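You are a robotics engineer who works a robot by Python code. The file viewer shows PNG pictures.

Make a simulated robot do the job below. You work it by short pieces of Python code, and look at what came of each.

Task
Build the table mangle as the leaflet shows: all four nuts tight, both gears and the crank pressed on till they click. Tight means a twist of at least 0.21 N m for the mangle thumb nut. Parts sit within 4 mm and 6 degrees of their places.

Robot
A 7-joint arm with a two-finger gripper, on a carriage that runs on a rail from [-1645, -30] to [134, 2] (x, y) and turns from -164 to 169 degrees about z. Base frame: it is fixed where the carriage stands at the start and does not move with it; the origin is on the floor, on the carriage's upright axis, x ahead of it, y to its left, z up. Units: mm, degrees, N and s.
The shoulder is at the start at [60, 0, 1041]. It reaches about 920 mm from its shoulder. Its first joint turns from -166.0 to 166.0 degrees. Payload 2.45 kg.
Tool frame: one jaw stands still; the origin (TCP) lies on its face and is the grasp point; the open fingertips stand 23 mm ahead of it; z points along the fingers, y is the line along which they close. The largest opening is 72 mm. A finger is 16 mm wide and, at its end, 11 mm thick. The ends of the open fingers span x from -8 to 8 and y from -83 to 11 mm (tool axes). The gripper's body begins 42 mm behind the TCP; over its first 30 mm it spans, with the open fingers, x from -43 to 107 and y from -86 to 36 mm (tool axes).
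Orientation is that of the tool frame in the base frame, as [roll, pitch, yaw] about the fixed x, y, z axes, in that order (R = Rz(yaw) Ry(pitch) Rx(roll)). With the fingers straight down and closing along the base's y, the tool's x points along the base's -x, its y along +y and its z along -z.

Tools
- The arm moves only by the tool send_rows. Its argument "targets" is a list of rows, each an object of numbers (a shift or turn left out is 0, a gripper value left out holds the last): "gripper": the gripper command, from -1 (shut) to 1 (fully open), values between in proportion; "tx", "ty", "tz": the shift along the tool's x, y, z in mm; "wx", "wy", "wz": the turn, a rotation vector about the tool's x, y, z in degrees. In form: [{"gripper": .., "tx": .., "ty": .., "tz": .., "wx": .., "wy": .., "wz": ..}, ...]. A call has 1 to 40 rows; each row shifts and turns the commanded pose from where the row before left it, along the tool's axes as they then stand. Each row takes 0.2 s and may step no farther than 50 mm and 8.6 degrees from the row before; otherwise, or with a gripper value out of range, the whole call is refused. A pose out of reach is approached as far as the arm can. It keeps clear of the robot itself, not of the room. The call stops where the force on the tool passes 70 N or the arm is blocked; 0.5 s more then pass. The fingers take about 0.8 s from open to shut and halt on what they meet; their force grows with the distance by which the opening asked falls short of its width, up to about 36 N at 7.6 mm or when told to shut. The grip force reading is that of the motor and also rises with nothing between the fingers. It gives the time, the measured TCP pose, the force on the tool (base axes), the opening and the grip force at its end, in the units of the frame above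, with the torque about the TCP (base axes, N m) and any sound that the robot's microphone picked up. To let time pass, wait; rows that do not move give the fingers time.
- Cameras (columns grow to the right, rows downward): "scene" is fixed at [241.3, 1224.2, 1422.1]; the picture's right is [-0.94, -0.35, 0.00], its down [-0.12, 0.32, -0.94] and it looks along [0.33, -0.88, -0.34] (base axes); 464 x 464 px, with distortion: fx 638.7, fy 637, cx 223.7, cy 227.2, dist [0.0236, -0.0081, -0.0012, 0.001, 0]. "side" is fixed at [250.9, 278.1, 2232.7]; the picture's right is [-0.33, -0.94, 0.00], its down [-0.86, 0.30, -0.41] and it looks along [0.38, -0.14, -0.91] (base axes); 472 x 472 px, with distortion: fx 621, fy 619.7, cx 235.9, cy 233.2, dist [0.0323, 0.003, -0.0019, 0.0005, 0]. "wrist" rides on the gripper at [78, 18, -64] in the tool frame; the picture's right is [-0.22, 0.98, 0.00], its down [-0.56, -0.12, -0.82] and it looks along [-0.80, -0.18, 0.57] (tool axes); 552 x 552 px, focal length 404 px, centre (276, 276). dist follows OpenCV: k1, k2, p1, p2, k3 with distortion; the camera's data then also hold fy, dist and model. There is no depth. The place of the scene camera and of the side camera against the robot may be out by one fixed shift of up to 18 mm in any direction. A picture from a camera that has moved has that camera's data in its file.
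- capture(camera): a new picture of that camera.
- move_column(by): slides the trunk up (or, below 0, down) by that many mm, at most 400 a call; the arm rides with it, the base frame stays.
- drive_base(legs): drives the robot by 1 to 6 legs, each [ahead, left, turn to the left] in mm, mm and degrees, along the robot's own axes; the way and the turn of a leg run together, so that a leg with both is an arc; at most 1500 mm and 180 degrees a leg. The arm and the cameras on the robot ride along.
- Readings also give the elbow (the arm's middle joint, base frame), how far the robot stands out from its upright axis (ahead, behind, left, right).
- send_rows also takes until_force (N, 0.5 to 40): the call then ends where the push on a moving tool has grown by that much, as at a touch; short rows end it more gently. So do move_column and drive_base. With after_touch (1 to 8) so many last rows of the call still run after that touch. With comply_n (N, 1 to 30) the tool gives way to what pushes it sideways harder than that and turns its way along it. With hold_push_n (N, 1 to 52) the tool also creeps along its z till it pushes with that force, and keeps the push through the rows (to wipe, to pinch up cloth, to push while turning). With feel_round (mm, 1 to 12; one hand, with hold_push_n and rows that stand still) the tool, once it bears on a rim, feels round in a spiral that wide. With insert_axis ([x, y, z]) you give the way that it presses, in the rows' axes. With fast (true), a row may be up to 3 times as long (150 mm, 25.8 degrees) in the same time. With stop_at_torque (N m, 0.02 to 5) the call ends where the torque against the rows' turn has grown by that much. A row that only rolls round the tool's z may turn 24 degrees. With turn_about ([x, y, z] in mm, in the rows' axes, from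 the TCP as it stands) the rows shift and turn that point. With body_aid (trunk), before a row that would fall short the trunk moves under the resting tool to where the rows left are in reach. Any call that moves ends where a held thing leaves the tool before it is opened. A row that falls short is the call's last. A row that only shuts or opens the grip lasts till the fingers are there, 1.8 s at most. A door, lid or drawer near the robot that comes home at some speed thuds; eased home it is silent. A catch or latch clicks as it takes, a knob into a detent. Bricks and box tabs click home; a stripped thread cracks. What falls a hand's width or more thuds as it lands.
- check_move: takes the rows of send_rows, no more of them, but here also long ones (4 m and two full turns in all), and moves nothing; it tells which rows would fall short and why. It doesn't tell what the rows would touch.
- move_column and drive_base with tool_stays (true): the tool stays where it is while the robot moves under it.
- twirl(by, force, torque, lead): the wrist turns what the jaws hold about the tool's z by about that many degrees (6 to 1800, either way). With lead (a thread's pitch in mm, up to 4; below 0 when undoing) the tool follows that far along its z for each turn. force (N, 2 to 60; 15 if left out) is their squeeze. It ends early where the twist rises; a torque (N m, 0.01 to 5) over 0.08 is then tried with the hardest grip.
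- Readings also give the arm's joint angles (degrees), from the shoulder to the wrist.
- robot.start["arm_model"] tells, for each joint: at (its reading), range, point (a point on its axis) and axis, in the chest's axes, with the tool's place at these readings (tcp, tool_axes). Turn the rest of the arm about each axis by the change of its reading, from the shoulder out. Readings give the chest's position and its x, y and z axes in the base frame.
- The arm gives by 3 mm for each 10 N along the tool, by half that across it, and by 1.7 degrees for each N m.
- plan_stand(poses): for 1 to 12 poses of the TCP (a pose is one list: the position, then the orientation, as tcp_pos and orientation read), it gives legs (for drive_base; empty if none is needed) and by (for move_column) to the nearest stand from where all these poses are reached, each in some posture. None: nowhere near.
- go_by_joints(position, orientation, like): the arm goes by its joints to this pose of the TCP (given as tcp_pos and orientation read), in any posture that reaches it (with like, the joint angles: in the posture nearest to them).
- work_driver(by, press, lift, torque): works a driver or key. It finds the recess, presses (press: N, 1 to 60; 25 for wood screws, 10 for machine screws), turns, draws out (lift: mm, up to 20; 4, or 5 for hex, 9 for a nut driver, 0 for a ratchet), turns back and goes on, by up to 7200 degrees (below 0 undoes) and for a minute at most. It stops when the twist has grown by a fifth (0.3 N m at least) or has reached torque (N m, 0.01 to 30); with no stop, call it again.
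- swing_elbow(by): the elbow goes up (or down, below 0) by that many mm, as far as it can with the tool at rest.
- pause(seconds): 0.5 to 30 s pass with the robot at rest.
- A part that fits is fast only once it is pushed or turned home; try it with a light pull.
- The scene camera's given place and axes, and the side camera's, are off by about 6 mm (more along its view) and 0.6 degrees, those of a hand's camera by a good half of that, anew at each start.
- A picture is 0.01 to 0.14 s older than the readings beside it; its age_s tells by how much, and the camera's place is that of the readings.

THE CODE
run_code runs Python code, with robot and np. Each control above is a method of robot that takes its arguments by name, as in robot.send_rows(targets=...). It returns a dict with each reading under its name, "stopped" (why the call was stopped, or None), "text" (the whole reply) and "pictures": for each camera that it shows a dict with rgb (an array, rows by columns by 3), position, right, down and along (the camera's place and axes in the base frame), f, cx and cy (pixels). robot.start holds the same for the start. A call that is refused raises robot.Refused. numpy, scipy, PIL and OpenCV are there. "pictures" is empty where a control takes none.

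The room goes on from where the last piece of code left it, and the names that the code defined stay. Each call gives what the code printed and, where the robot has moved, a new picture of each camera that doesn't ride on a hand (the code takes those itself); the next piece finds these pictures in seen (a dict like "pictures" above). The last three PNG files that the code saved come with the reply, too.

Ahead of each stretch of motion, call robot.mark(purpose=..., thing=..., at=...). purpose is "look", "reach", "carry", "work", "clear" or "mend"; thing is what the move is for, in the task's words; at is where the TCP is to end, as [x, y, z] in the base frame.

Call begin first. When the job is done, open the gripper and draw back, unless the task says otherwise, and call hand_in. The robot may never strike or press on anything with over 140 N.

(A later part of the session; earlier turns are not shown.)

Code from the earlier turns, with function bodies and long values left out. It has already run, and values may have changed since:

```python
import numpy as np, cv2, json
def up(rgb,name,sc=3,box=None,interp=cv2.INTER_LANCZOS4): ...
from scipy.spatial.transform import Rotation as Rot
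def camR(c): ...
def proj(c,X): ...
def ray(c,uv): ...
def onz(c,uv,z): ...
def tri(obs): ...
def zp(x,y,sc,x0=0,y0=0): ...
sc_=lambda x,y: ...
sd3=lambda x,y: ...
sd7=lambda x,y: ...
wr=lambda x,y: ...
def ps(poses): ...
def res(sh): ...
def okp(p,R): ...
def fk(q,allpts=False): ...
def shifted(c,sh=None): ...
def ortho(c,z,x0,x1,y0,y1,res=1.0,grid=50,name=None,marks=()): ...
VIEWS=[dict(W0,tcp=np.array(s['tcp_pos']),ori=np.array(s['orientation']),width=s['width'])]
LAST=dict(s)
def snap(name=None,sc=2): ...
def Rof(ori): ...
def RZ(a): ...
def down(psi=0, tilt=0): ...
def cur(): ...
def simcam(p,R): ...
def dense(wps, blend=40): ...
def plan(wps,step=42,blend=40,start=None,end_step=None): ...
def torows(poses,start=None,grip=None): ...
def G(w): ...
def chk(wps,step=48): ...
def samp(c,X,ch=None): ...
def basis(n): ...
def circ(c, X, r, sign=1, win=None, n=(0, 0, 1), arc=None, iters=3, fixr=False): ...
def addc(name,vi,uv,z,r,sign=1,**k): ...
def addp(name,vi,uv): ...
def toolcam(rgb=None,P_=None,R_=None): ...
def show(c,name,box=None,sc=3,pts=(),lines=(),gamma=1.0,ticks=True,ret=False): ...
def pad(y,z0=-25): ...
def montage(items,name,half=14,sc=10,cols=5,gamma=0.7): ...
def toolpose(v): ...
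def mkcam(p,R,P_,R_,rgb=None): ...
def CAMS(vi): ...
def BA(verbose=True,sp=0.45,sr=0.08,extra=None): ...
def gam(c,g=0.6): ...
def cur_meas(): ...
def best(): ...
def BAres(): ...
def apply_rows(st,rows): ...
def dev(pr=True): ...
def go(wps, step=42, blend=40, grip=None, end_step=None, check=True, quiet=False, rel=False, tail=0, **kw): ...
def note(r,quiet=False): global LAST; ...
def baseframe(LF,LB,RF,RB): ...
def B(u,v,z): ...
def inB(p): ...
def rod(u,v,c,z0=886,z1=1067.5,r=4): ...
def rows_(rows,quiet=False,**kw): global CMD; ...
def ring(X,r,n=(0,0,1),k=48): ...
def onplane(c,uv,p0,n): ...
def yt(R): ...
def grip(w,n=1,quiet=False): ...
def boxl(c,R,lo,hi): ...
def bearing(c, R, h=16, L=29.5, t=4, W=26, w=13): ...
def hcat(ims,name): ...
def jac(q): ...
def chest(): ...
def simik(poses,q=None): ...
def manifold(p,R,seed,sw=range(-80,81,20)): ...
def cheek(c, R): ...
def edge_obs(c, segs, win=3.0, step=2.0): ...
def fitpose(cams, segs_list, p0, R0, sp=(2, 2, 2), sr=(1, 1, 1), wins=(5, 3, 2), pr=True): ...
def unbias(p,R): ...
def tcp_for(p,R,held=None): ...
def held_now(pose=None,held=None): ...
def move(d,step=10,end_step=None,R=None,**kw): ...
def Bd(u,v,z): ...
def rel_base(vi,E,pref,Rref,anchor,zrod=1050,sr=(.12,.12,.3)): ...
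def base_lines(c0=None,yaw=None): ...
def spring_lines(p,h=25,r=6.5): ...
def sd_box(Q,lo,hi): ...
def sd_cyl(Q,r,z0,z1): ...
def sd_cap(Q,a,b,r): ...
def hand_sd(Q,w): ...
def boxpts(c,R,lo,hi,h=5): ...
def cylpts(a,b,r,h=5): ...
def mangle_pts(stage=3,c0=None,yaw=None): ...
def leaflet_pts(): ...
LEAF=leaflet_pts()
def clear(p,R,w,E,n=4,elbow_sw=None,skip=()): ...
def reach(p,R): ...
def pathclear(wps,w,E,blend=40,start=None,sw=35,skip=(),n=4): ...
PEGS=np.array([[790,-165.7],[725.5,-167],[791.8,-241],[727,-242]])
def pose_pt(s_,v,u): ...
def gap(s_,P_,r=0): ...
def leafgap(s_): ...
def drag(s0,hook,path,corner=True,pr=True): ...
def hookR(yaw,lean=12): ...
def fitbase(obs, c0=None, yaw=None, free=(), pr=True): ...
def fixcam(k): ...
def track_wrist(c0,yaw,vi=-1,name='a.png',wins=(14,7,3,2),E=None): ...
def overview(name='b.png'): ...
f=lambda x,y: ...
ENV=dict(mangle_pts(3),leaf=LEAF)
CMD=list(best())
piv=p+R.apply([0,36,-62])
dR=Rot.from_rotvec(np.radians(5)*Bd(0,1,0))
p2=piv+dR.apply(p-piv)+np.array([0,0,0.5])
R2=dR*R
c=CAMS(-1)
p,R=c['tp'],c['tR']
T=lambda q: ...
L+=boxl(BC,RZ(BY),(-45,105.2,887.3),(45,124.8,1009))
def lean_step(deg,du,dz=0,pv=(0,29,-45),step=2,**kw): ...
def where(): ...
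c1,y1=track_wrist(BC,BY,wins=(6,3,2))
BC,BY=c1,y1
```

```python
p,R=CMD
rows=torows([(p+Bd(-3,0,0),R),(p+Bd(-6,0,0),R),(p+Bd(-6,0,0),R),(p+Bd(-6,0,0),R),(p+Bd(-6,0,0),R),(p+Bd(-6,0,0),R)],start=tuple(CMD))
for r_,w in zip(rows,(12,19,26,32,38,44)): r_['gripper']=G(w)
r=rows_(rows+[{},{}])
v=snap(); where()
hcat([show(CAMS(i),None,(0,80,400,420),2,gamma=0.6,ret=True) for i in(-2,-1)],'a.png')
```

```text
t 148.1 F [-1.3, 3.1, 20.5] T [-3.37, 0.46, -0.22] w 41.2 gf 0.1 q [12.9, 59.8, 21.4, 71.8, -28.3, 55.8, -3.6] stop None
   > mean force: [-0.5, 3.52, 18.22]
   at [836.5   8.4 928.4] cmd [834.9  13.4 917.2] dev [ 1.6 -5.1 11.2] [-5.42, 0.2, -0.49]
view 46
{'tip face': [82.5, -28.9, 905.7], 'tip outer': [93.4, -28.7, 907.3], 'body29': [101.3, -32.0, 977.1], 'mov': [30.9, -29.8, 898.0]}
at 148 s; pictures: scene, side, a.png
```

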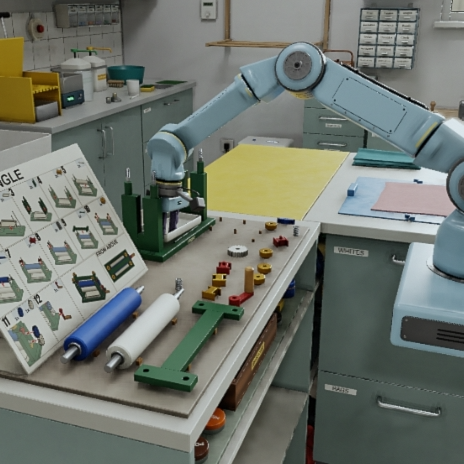

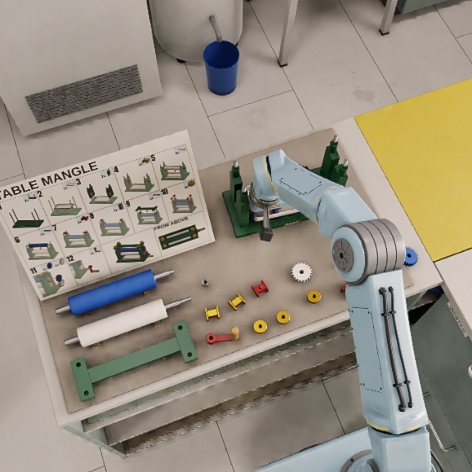

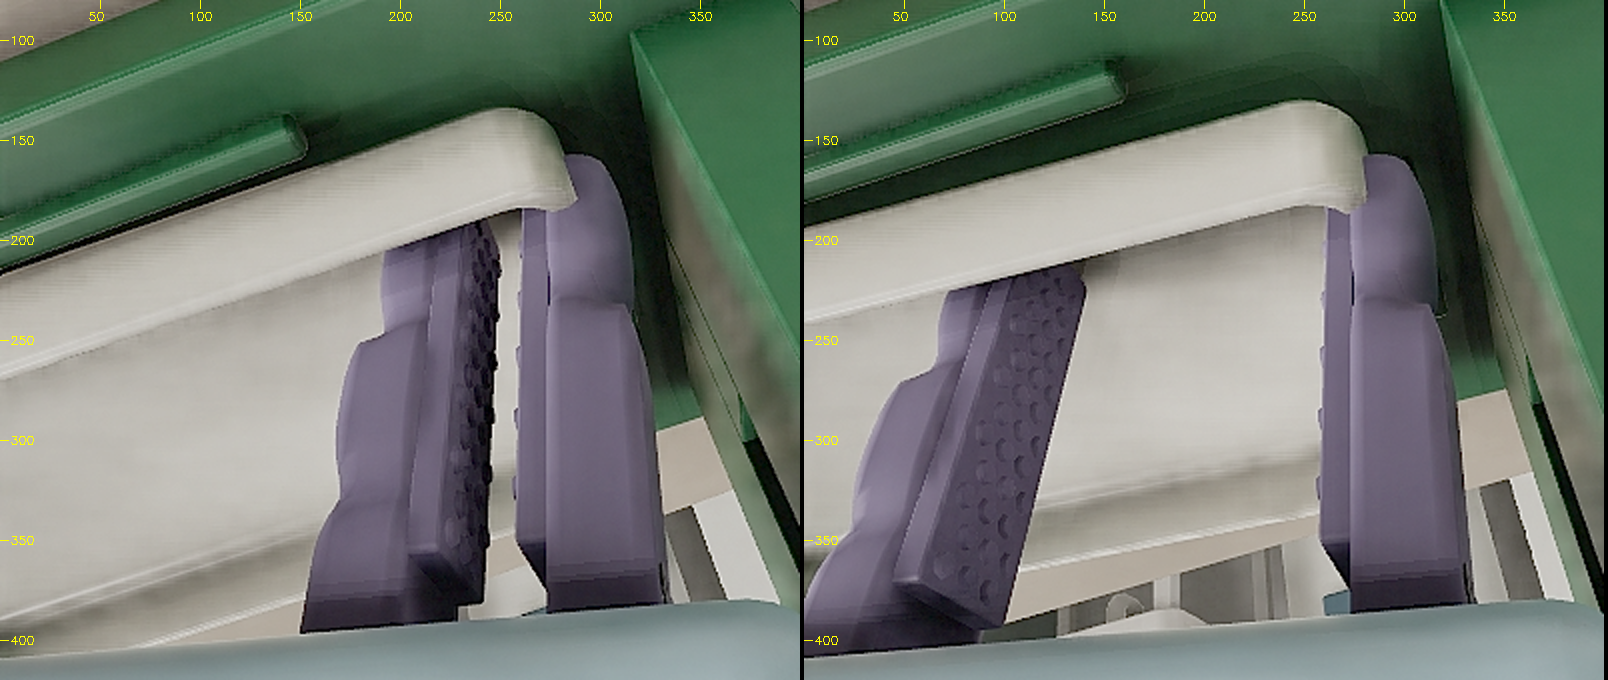

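```python
r=rows_([dict(gripper=G(33)),{},{}])
v=snap(); where()
hcat([show(CAMS(i),None,(0,80,400,420),2,gamma=0.6,ret=True) for i in(-2,-1)],'a.png')
```

```text
t 149.4 F [2.2, 3.5, 16.5] T [-2.74, 0.31, 0.62] w 33.0 gf 0.1 q [13.2, 59.8, 21.7, 71.9, -27.9, 55.3, -3.7] stop None
   > mean force: [0.45, 3.14, 17.43]
   at [837.1   8.5 927.2] cmd [834.9  13.4 917.2] dev [ 2.2 -4.9 10. ] [-4.77, 0.01, -0.63]
view 47
{'tip face': [83.0, -28.2, 904.5], 'tip outer': [93.8, -28.0, 906.3], 'body29': [100.9, -31.5, 976.2], 'mov': [39.6, -29.0, 897.6]}
at 149 s; pictures: scene, side, a.png
```

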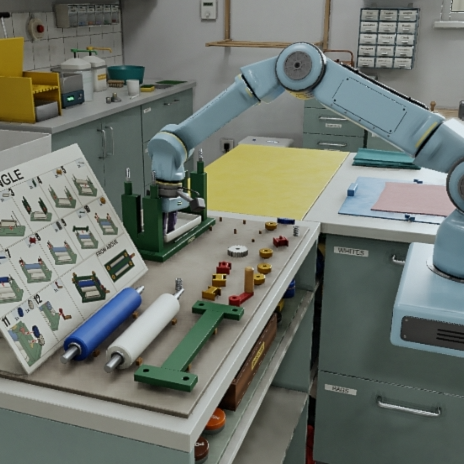

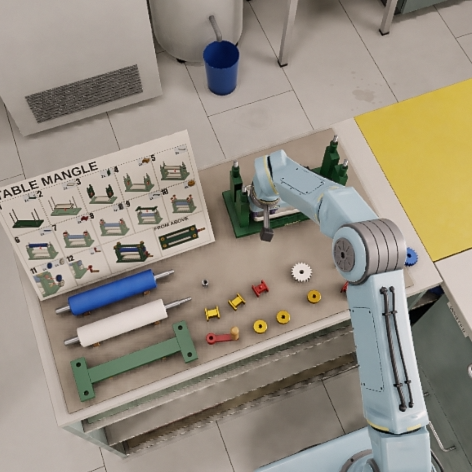

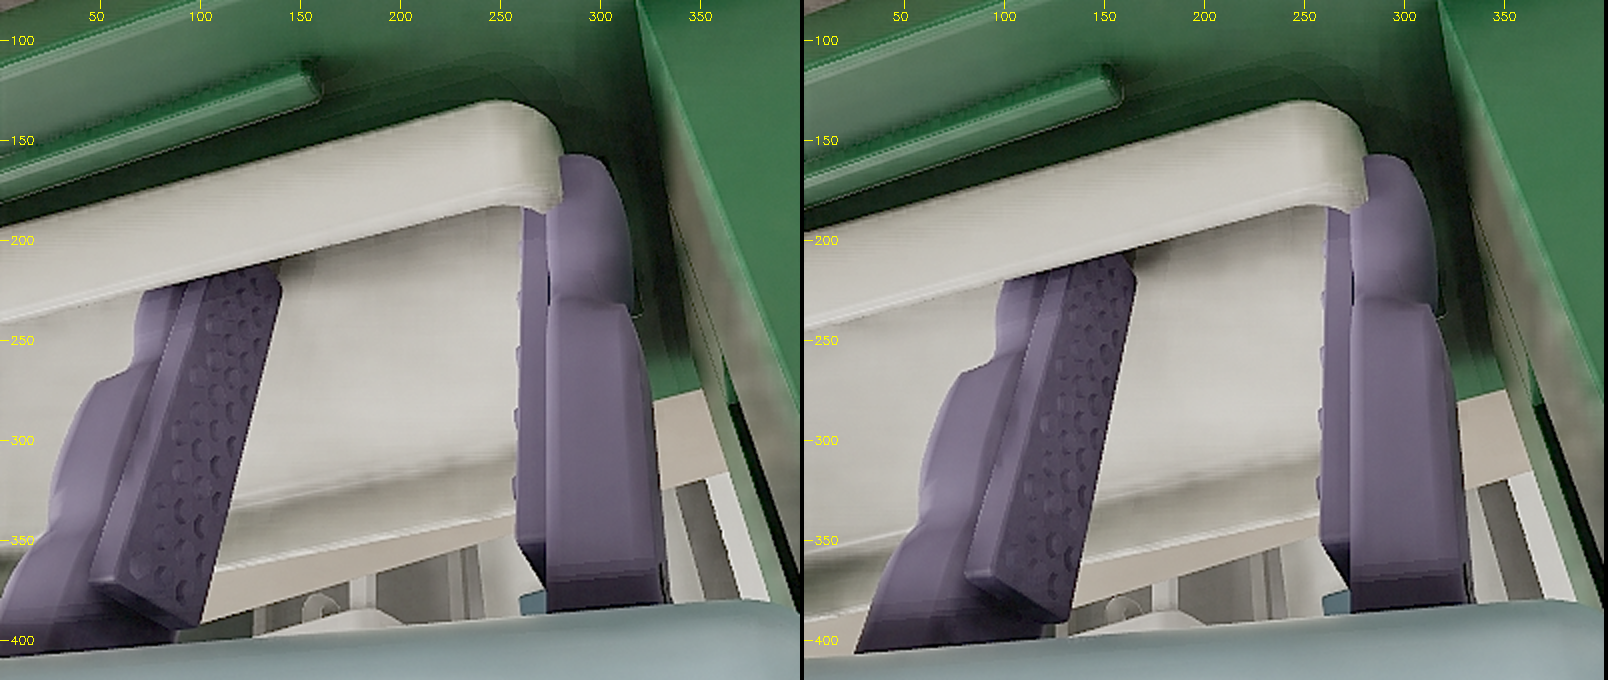

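```python
def edge_y(img,x,y0,y1,sign):
    g=cv2.GaussianBlur(img.astype(np.float32).mean(2),(0,0),0.8)[:,x-2:x+3].mean(1); d=np.gradient(g)*sign; k=y0+int(np.argmax(d[y0:y1])); a,b,c_=d[k-1:k+2]; return k+0.5*(a-c_)/(a-2*b+c_)
for vi in range(42,48):
    im=VIEWS[vi]['rgb']; ys=[edge_y(im,x,100,240,1) for x in(10,60,120,180,230)]
    print(vi,np.round(ys,1),'slope',round(np.degrees(np.arctan(np.polyfit((10,60,120,180,230),ys,1)[0])),2))
ims=[show(CAMS(i),None,(230,115,330,245),5,gamma=0.6,ret=True) for i in(42,45,47)]
hcat(ims,'a.png')
S=fixcam('S'); show(S,'c2.png',(130,170,230,270),10,gamma=0.7,lines=boxl(BC,RZ(BY),(-45,-90,887.3),(45,90,907)))
```

```text
42 [186.9 170.8 168.1 152.8 138.2] slope -11.58
43 [198.  167.7 167.  151.9 137.6] slope -13.59
44 [212.  195.  174.7 156.5 139.5] slope -18.13
45 [213.3 196.  175.2 156.5 139.2] slope -18.53
46 [191.4 178.5 163.  147.2 134. ] slope -14.61
47 [193.9 180.6 164.  147.9 134.2] slope -15.2
at 149 s; pictures: a.png, c2.png
```

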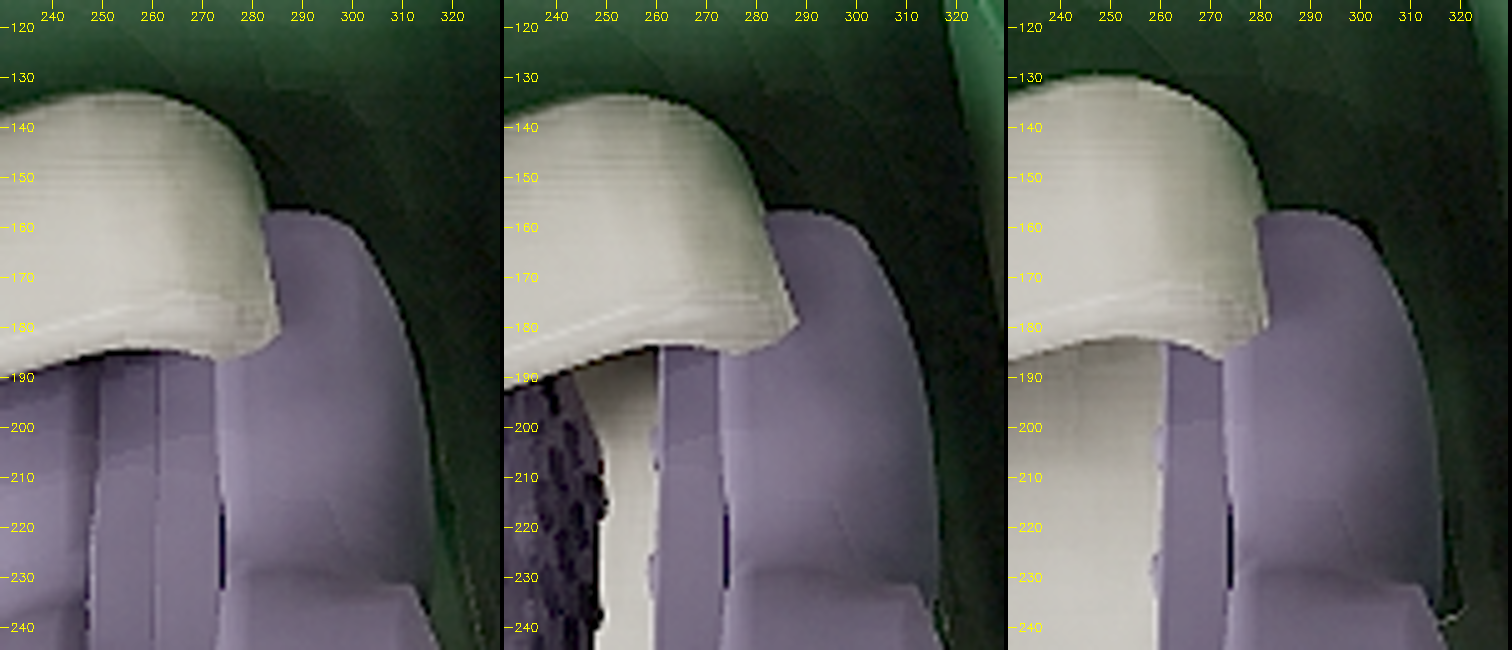

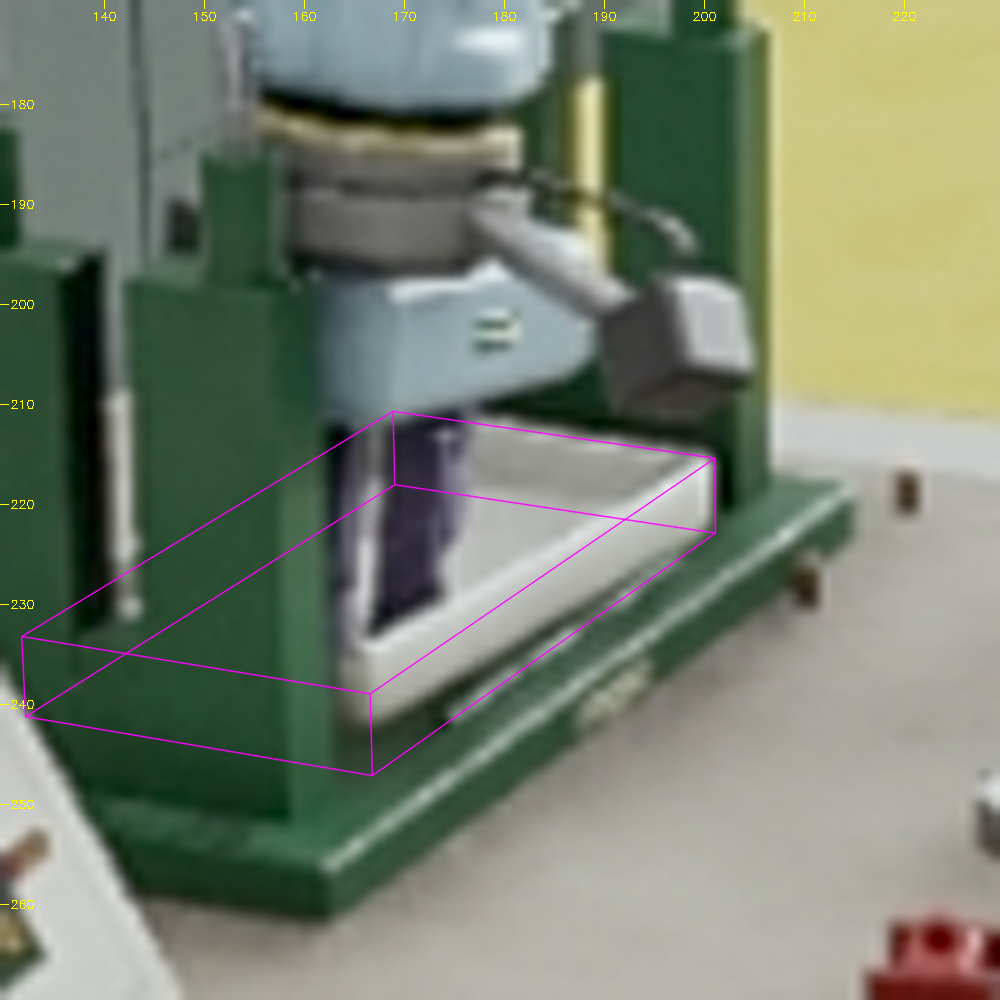

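```python
r=go([(CMD[0]+Bd(-15,0,0),CMD[1])],step=3,end_step=2,tail=3)
v=snap(); where()
hcat([show(CAMS(i),None,(0,80,400,420),2,gamma=0.6,ret=True) for i in(-2,-1)],'a.png')
```

```text
t 151.3 F [-5.5, 28.2, 20.9] T [-2.72, 0.49, -0.1] w 30.6 gf 0.0 q [14.2, 60.0, 22.6, 72.0, -27.5, 55.6, -5.4] stop None
   > mean force: [-4.82, 27.93, 21.03]
   at [834.3   8.2 928.5] cmd [834.1  -1.5 917.2] dev [ 0.2  9.7 11.2] [-3.85, -0.07, 0.16]
   to aim [ 0.2  9.7 11.2] [-3.85, -0.07, 0.16] rows 9
view 48
{'tip face': [82.9, -31.1, 905.9], 'tip outer': [93.7, -31.1, 907.8], 'body29': [99.6, -34.6, 977.8], 'mov': [41.9, -31.3, 898.6]}
at 151 s; pictures: scene, side, a.png
```

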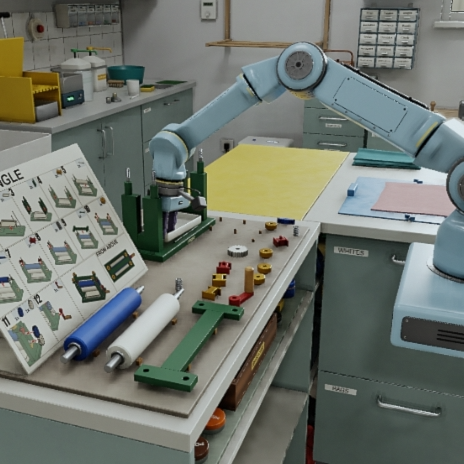

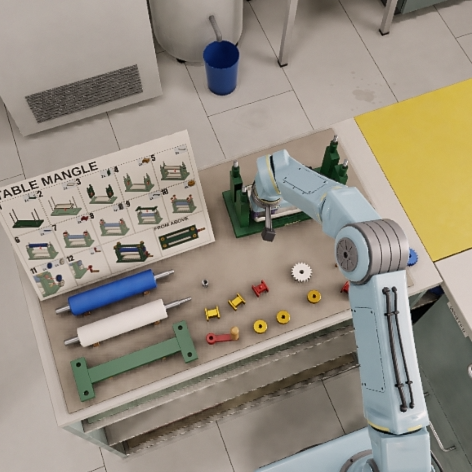

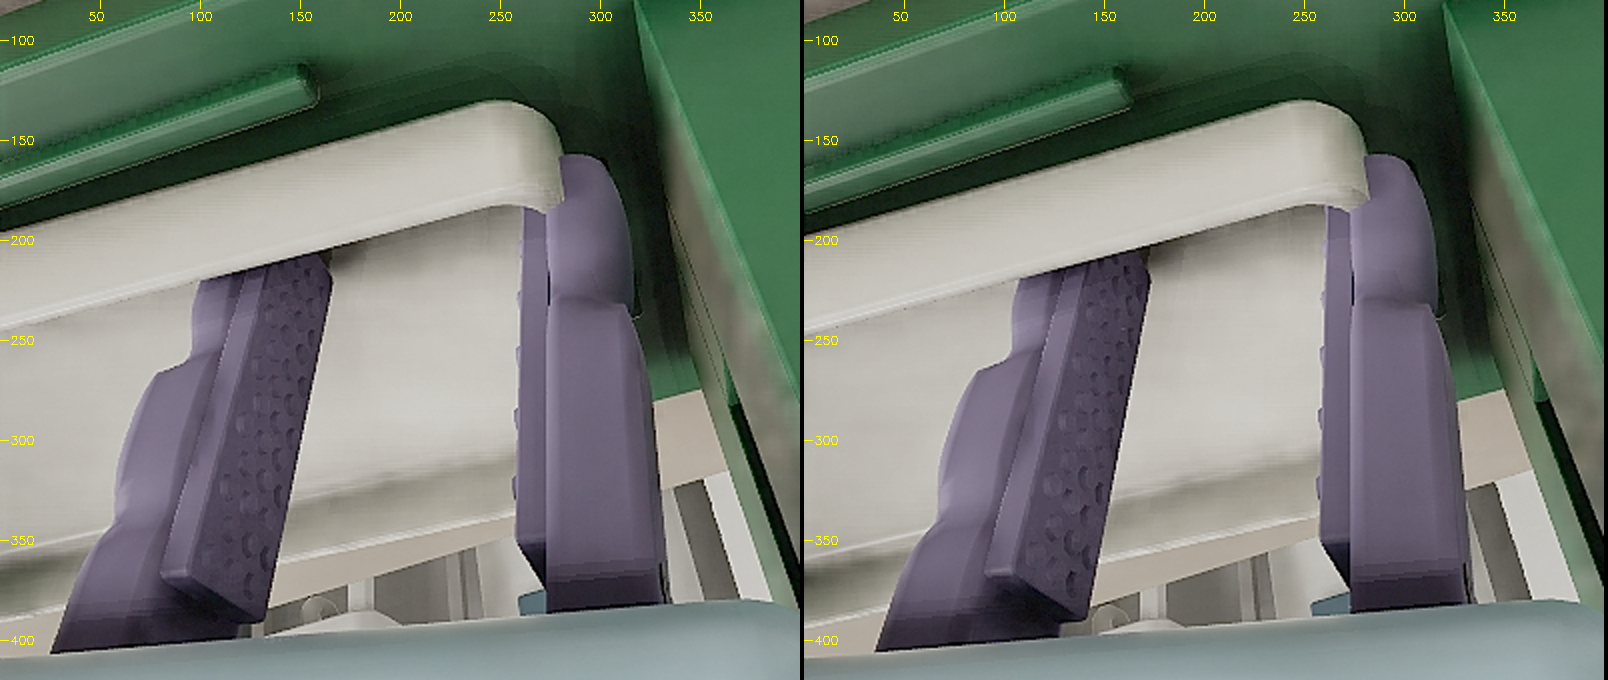

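```python
def trapinfo(vi=-1):
    im=VIEWS[vi]['rgb']; ys=[edge_y(im,x,90,240,1) for x in(10,60,120,180,230,250)]
    F=np.array(LAST.get('mean force',LAST['contact_force'])); L=(LAST['width']+7)/1000; Tx=-LAST['ft_torque'][0]+0.041*F[1]*0
    print('edge',np.round(ys,1),'S',F[2].round(1),'Q~',round((Tx+0.022*F[1])/L))
r=lean_step(2.0,7,0,pv=(0,4,20),step=2)
v=snap(); where(); trapinfo(-2); trapinfo()
hcat([show(CAMS(i),None,(200,100,350,260),5,gamma=0.6,ret=True) for i in(-2,-1)],'a.png')
```

```text
t 153.0 F [-5.9, 18.8, 21.8] T [-3.24, 0.56, 0.04] w 30.6 gf 0.2 q [14.5, 60.1, 23.0, 71.8, -27.1, 55.7, -5.6] stop None
   > mean force: [-5.43, 18.81, 22.61]
   at [835.8   6.7 929.2] cmd [834.4   4.8 916.9] dev [ 1.4  1.8 12.2] [-5.2, 0.13, -0.1]
   to aim [ 1.4  1.8 12.2] [-5.2, 0.13, -0.1] rows 8
view 49
{'tip face': [81.7, -29.5, 906.6], 'tip outer': [92.5, -29.4, 908.6], 'body29': [97.6, -32.8, 978.7], 'mov': [40.8, -29.9, 898.9]}
edge [195.2 181.4 164.8 148.2 134.1 130. ] S 22.6 Q~ 97
edge [196.8 182.7 165.4 148.6 134.2 130. ] S 22.6 Q~ 97
at 153 s; pictures: scene, side, a.png
```

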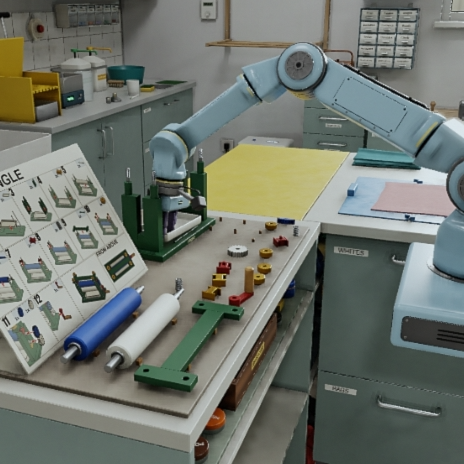

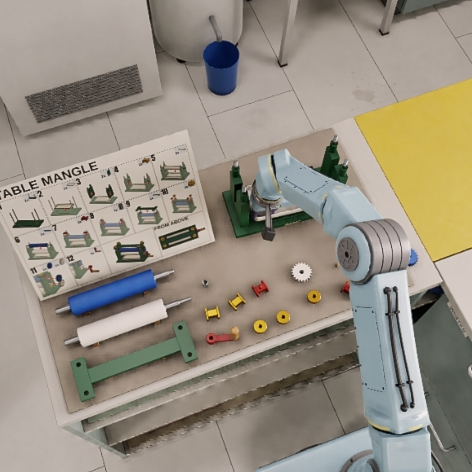

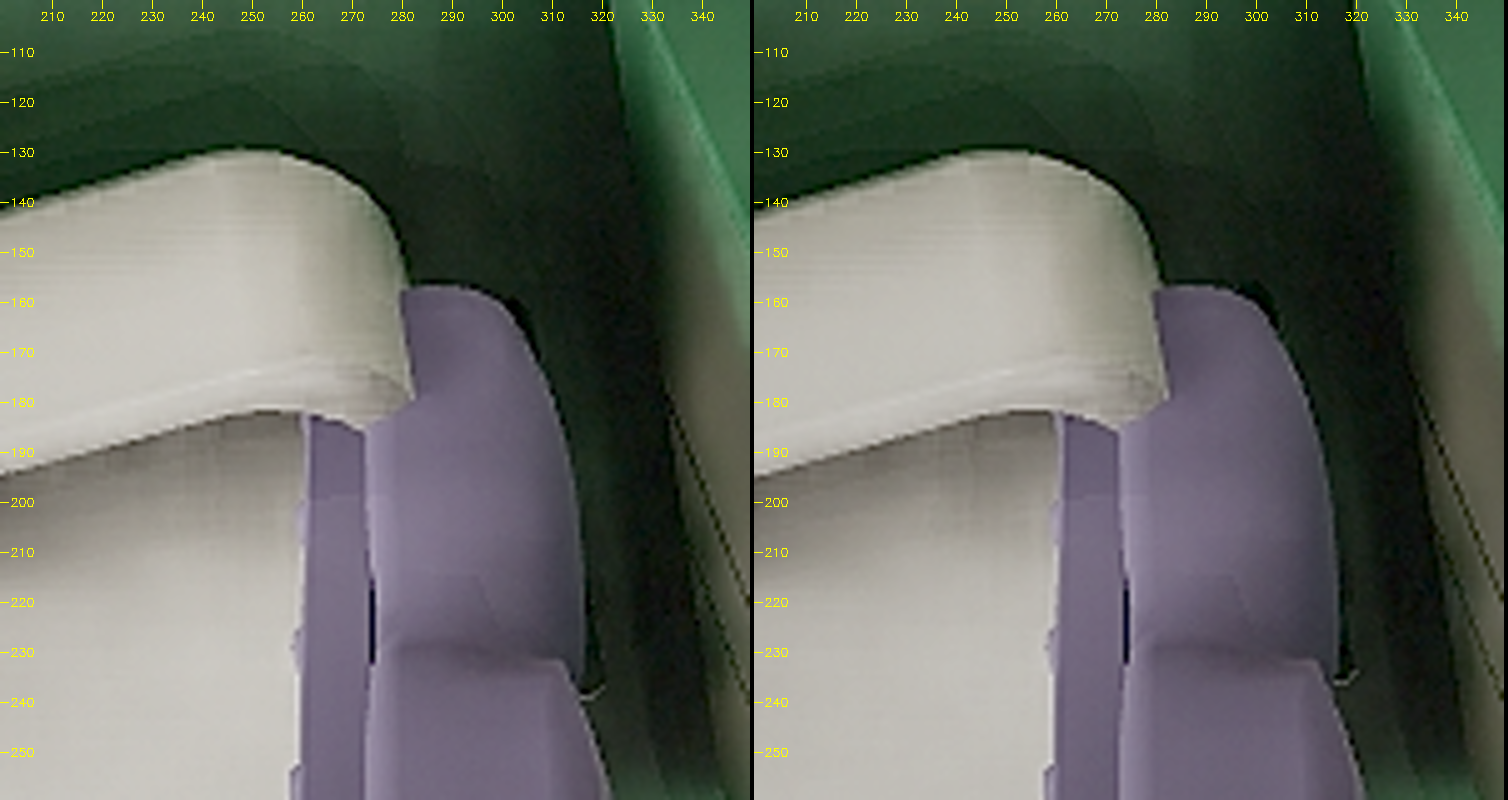

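```python
p,R=best()
R1=RZ(-0.5)*hookR(-4.5,11)
pf=B(80,-30,912.5)
poses=plan([(pf,R1)],step=3,start=tuple(CMD))
rows=torows(poses,start=tuple(CMD)); rows[0]['gripper']=G(8)
print(len(rows))
r=rows_(rows+[{},{}])
v=snap(); where(); trapinfo()
r=go([(CMD[0]+Bd(-16,0,-1),CMD[1])],step=3,end_step=2,tail=3)
v=snap(); where(); trapinfo()
try:
    c1,y1=track_wrist(BC,BY,wins=(8,4,2)); print(c1,y1)
except Exception as e: print(e)
hcat([show(CAMS(i),None,(0,80,400,420),2,gamma=0.6,ret=True) for i in(-2,-1)],'a.png')
```

```text
11
t 155.7 F [-1.3, 4.5, 11.3] T [-0.01, -0.1, 0.23] w 7.7 gf 0.0 q [14.3, 62.0, 22.9, 69.4, -27.0, 58.7, -6.6] stop None
   > mean force: [-1.7, 4.91, 10.77]
   at [836.5   6.7 918. ] cmd [836.7   9.2 912.5] dev [-0.2 -2.5  5.5] [0.45, -0.67, -0.01]
view 50
{'tip face': [82.1, -29.7, 895.5], 'tip outer': [92.9, -29.4, 897.7], 'body29': [96.9, -30.0, 967.9], 'mov': [63.8, -30.1, 891.8]}
edge [212.3 195.  174.1 155.1 137.7 132.1] S 10.8 Q~ 8
t 157.6 F [0.1, 5.9, 12.4] T [0.03, 0.0, 0.0] w 5.6 gf 0.1 q [15.4, 62.5, 22.6, 68.5, -27.1, 59.9, -7.9] stop None
   > mean force: [-0.05, 5.73, 11.98]
   at [838.2  -9.5 916.8] cmd [835.7  -6.8 911.5] dev [ 2.4 -2.7  5.3] [0.34, -0.15, -0.67]
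   to aim [ 2.4 -2.7  5.3] [0.34, -0.15, -0.67] rows 9
view 51
{'tip face': [66.0, -27.2, 894.2], 'tip outer': [76.8, -26.8, 896.4], 'body29': [81.0, -26.7, 966.6], 'mov': [49.7, -27.8, 890.9]}
edge [119.  194.2 172.6 151.  134.9 127.8] S 12.0 Q~ 8
[863.  -73.9   0. ] -3.7808917671385833
at 158 s; pictures: scene, side, a.png
```

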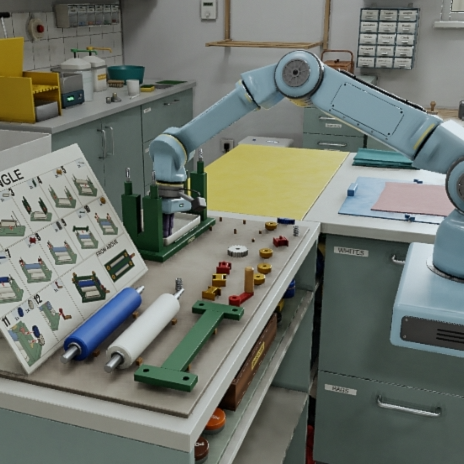

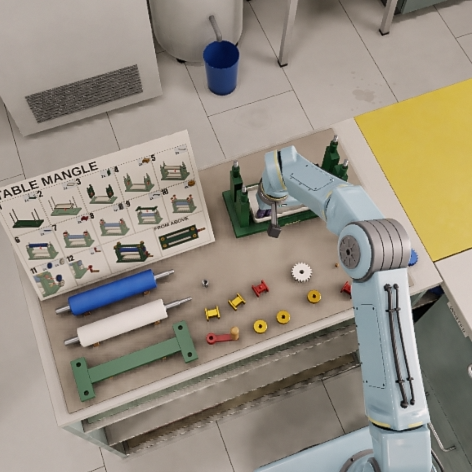

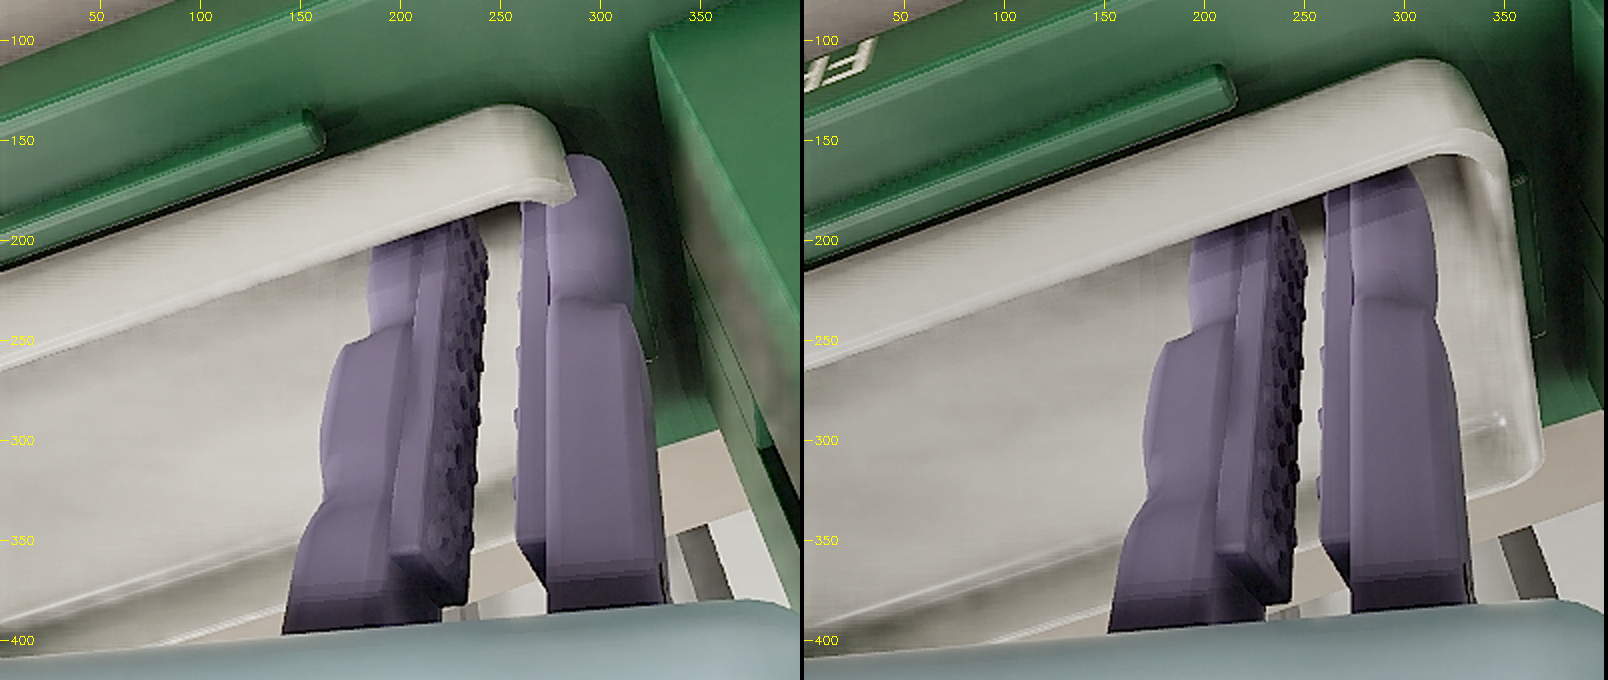

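```python
BC,BY=np.array([862.5,-73.5,0]),-3.6
ENV=dict(mangle_pts(3),leaf=LEAF)
s0=[BC[0],BC[1],BY]
for v in (12,20,28):
    h=pose_pt(np.array(s0),v,105.2)
    for corner in(True,False):
        print(v,corner,end=' '); drag(s0,(v,105.2),[(h[0]-2,h[1]+50)],corner=corner)
Rp=hookR(-3,25)
def push_tcp(u,v,z,R=Rp): return B(u,v,z)-R.apply([0,11,23])
pa=push_tcp(98,20,918); pb=push_tcp(105.2,20,918)
for p in(pa,pb): print(p,clear(p,Rp,0,ENV,n=6,elbow_sw=35),reach(p,Rp))
print(clear(pb,hookR(-3,21),0,ENV,n=6,elbow_sw=35))
p0=CMD[0]+np.array([0,0,24])
wps=[(CMD[0]+np.array([2,0,22]),hookR(-4,14)),(push_tcp(88,12,922),hookR(-3,23)),(pa,Rp)]
pathclear(wps,3,ENV,blend=12,skip=())
print(robot.check_move(targets=torows(plan(wps+[(pb+[0,64,0],Rp)],step=12,blend=12,start=tuple(CMD)),start=tuple(CMD)))['text'])
```

```text
12 True (np.float64(879.081883395623), np.float64(80.73892559630242)) base [863.9 -24.   -1.8] F/muW 0.99 pegs [np.float64(6.7), np.float64(70.0), np.float64(77.8)] leaf 2.7
12 False (np.float64(879.081883395623), np.float64(80.73892559630242)) base [866.3 -24.4  -0.4] F/muW 0.99 pegs [np.float64(11.3), np.float64(75.5), np.float64(76.7)] leaf 4.1
20 True (np.float64(887.0660972230492), np.float64(80.23660144006791)) base [865.2 -24.6  -1. ] F/muW 0.99 pegs [np.float64(9.0), np.float64(73.0), np.float64(76.8)] leaf 3.9
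20 False (np.float64(887.0660972230492), np.float64(80.23660144006791)) base [868.4 -25.2   0.7] F/muW 0.98 pegs [np.float64(15.6), np.float64(80.1), np.float64(75.6)] leaf 5.9
28 True (np.float64(895.0503110504753), np.float64(79.7342772838334)) base [866.4 -25.3  -0.3] F/muW 0.98 pegs [np.float64(11.3), np.float64(75.7), np.float64(75.7)] leaf 5.1
28 False (np.float64(895.0503110504753), np.float64(79.7342772838334)) base [870.6 -26.3   1.9] F/muW 0.98 pegs [np.float64(20.6), np.float64(85.1), np.float64(74.5)] leaf 7.2
[887.6   3.4 934.2] [(5, 'fix', 'cheekL'), (5, 'mov', 'tray'), (6, 'fix', 'tray'), (12, 'body', 'cheekL'), (17, 'mov', 'cheekL'), (21, 'mov', 'base')] 701
[888.   10.6 934.2] [(0, 'fix', 'cheekL'), (2, 'mov', 'tray'), (5, 'body', 'cheekL'), (8, 'fix', 'tray'), (10, 'mov', 'cheekL'), (16, 'black', 'cheekL')] 700
[(-1, 'fix', 'cheekL'), (2, 'body', 'cheekL'), (3, 'mov', 'tray'), (7, 'fix', 'tray'), (11, 'mov', 'cheekL'), (12, 'black', 'cheekL')]
   clear [(-1, ('mov', 'base'), np.float64(0.0)), (2, ('fix', 'base'), np.float64(0.0)), (3, ('fix', 'tray'), np.float64(0.0)), (3, ('mov', 'tray'), np.float64(0.0))] reach 701
every row is in reach
at 158 s; pictures: scene, side
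```

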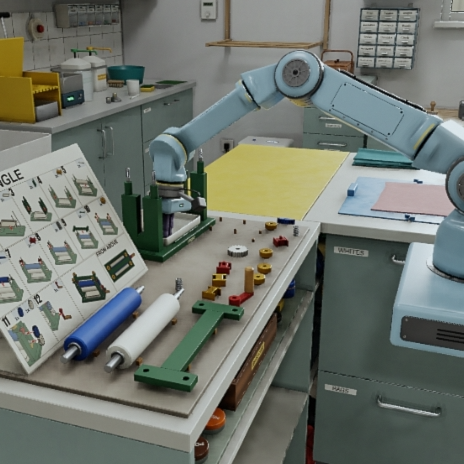

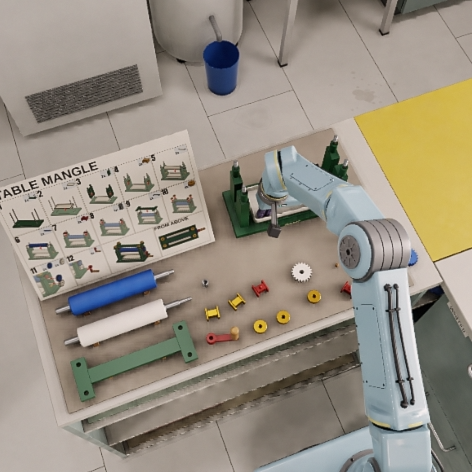

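```python
Rp=hookR(-3,27)
pa=push_tcp(97,19,922,Rp); pb=push_tcp(105.2,19,922,Rp)
wps=[(CMD[0]+np.array([2,0,24]),hookR(-4,14)),(push_tcp(87,12,926,hookR(-3,24)),hookR(-3,24)),(pa,Rp)]
robot.mark(purpose='reach',thing='base',at=[float(x) for x in pa])
r=go(wps,step=20,blend=14,grip=-1,end_step=5)
v=snap(); where()
if np.linalg.norm(LAST['contact_force'])<6:
    pe=pb+np.array([-2,52,0])
    robot.mark(purpose='work',thing='base',at=[float(x) for x in pe-[0,12,0]])
    r=go([(pe,hookR(-2,27))],step=7,end_step=3,tail=2)
    v=snap('a.png')
    D=fixcam('D'); show(D,'c1.png',(180,120,380,300),6,gamma=0.7)
```

```text
t 159.3 F [0.0, 0.1, 0.0] T [0.0, 0.0, 0.01] w 0.2 gf 27.9 q [17.6, 72.2, 30.3, 46.4, -23.9, 77.8, -24.3] stop None
   at [888.8  -5.5 938.2] cmd [886.5   1.9 937.5] dev [ 2.3 -7.4  0.7] [0.05, 0.17, -0.73]
   to aim [ 2.3 -7.4  0.7] [0.05, 0.17, -0.73] rows 6
view 52
{'tip face': [80.0, 21.9, 917.7], 'tip outer': [89.8, 22.0, 922.7], 'body29': [74.9, 22.1, 991.5], 'mov': [70.0, 21.9, 912.6]}
t 161.6 F [-0.7, -29.0, -0.4] T [-0.49, 0.01, -0.04] w 0.2 gf 28.5 q [13.9, 70.7, 29.6, 49.6, -22.8, 73.0, -19.1] stop None
   > mean force: [-0.67, -27.52, 0.16]
   at [888.2  39.4 938.5] cmd [885.   62.1 937.5] dev [  3.2 -22.7   1. ] [-1.26, -0.28, -1.52]
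   to aim [  3.2 -22.7   1. ] [-1.26, -0.28, -1.51] rows 11
view 53
at 162 s; pictures: scene, side, a.png, c1.png
```

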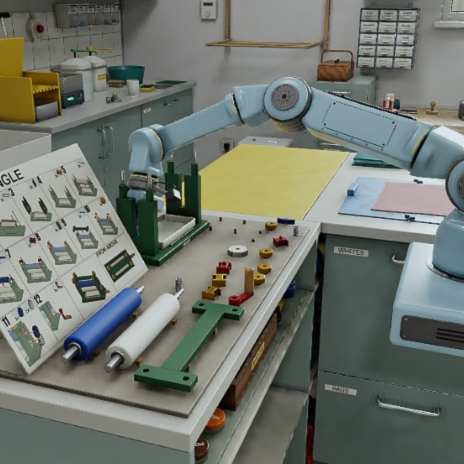

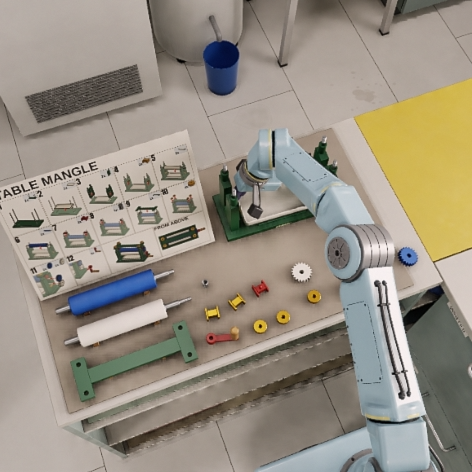

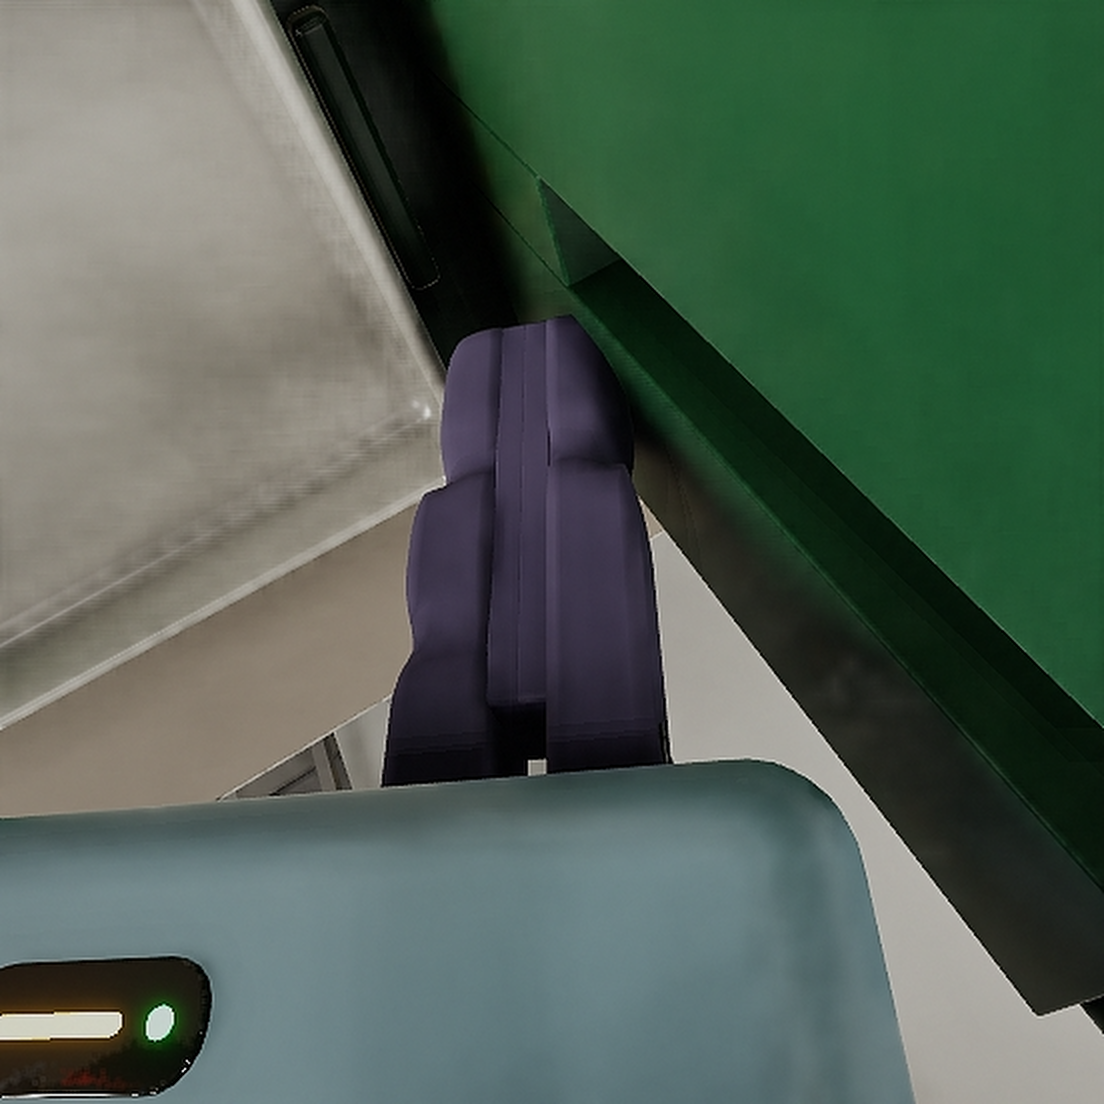

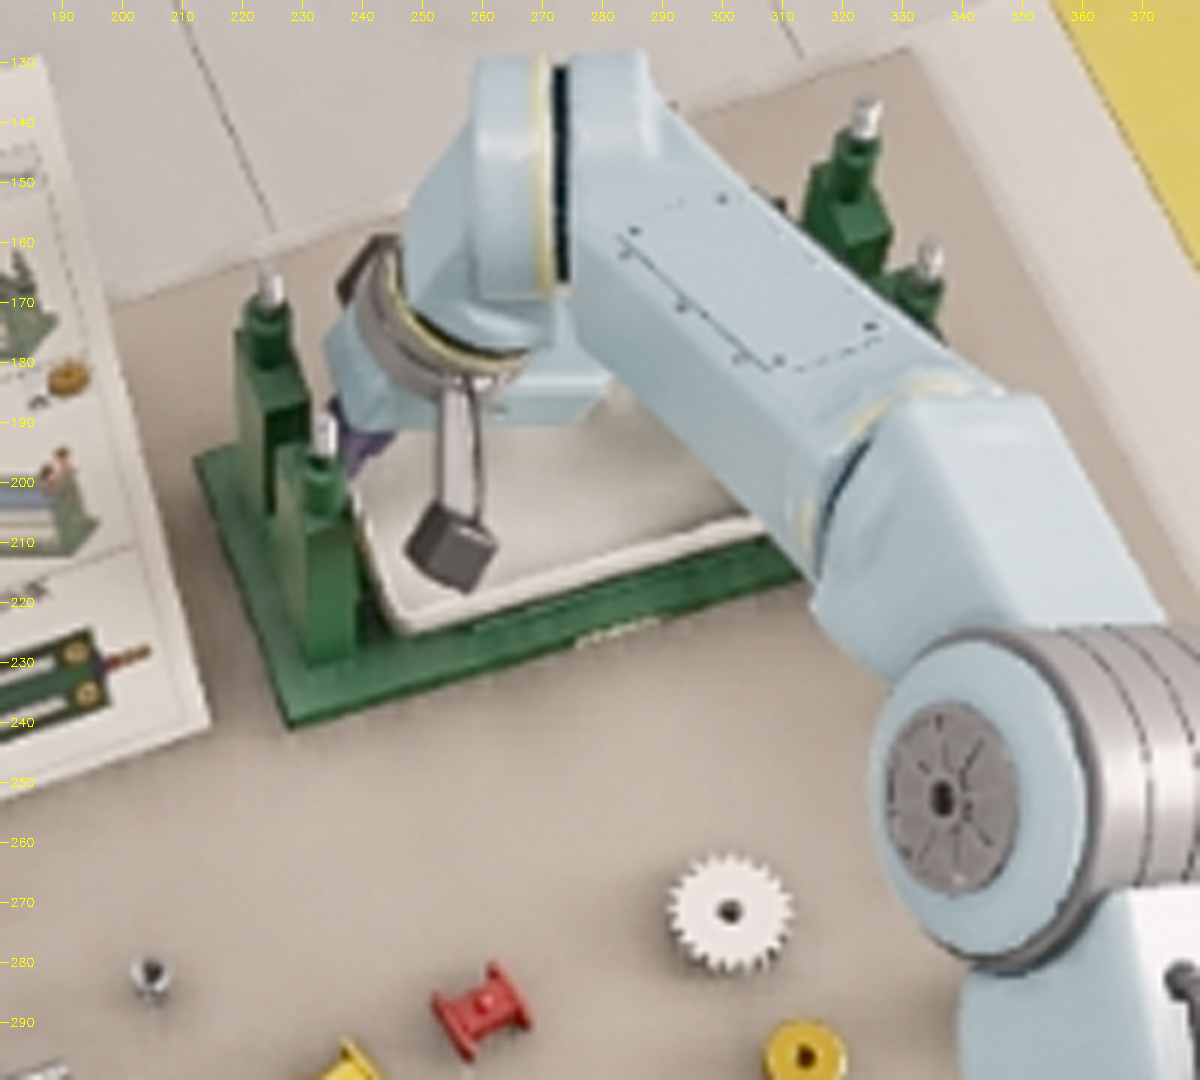

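```python
obs=[(D,(115,32,1068.5),f(269,273),1),(D,(115,-32,1068.5),f(324,418),1),(D,(-115,32,1068.5),f(868,103),1),(D,(-115,-32,1068.5),f(932,249),1),(D,(138.3,61.5,887.3),f(193,460),1),(D,(138.3,-61.5,887.3),f(291,714),1)]
c0,y0=fitbase(obs,np.array([865,-45,0]),-2)
BC,BY=c0,y0
c=CAMS(-1); tip=c['tp']+c['tR'].apply([0,11,21]); print('tip',tip,inB(tip))
# slot's corners in the wrist picture
print([inB(onplane(c,wr(*q),B(105.2,0,900),Bd(1,0,0))) for q in((538,177),(568,287),(1038,1015))])
s_=np.array([BC[0],BC[1],BY]); print([round(gap(s_,P_,3),1) for P_ in PEGS[:2]],leafgap(s_))
```

```text
base [864.57, -49.01, -1.74] res [[-0.1, -0.2], [-0.1, 0.6], [-0.1, 0.0], [0.1, -0.3], [0.6, -1.0], [-0.2, 0.8]]
tip [889.5  58.4 924.4] [108.1  21.6 924.4]
[array([105.2,  -8.4, 925.3]), array([105.2,   6.4, 925. ]), array([ 105.2,   41.5, 1009.1])]
[np.float64(6.5), np.float64(70.9)] 27.621473246659093
at 162 s; pictures: none, as the robot has not moved
```

```python
r=go([(CMD[0]+np.array([-1,24.3,0]),CMD[1])],step=6,end_step=2,tail=2)
v=snap(); c=CAMS(-1); tip2=c['tp']+c['tR'].apply([0,11,21]); print(tip2-tip)
BC,BY=BC+np.array([0.8,(tip2-tip)[1]+1.1,0]),-0.9
D=fixcam('D'); S=fixcam('S')
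L=base_lines()+[ring([*P_,881],3) for P_ in PEGS]+[[[822,118.5,869.5],[1012,123.5,869.5]]]
show(D,'c1.png',(180,120,380,300),6,gamma=0.7)
show(D,'c2.png',(180,120,380,300),6,lines=L,gamma=0.7)
show(c,'a.png',None,2,lines=boxl(BC,RZ(BY),(-45,105.2,887.3),(45,124.8,1009.3))+boxl(BC,RZ(BY),(-7.2,105.2,922.8),(7.2,124.8,1009.3)),gamma=0.7)
```

```text
t 163.2 F [-1.4, -28.5, -0.3] T [-0.48, 0.15, 0.03] w 0.2 gf 28.5 q [12.1, 70.3, 29.4, 50.4, -22.2, 71.6, -16.8] stop None
   > mean force: [-2.54, -31.47, 1.02]
   at [888.3  63.3 938.7] cmd [884.   86.4 937.5] dev [  4.3 -23.1   1.2] [-1.43, -0.24, -1.47]
   to aim [  4.3 -23.1   1.2] [-1.43, -0.24, -1.47] rows 7
view 54
[ 0.1 23.9  0.1]
at 163 s; pictures: scene, side, c1.png, c2.png, a.png
```

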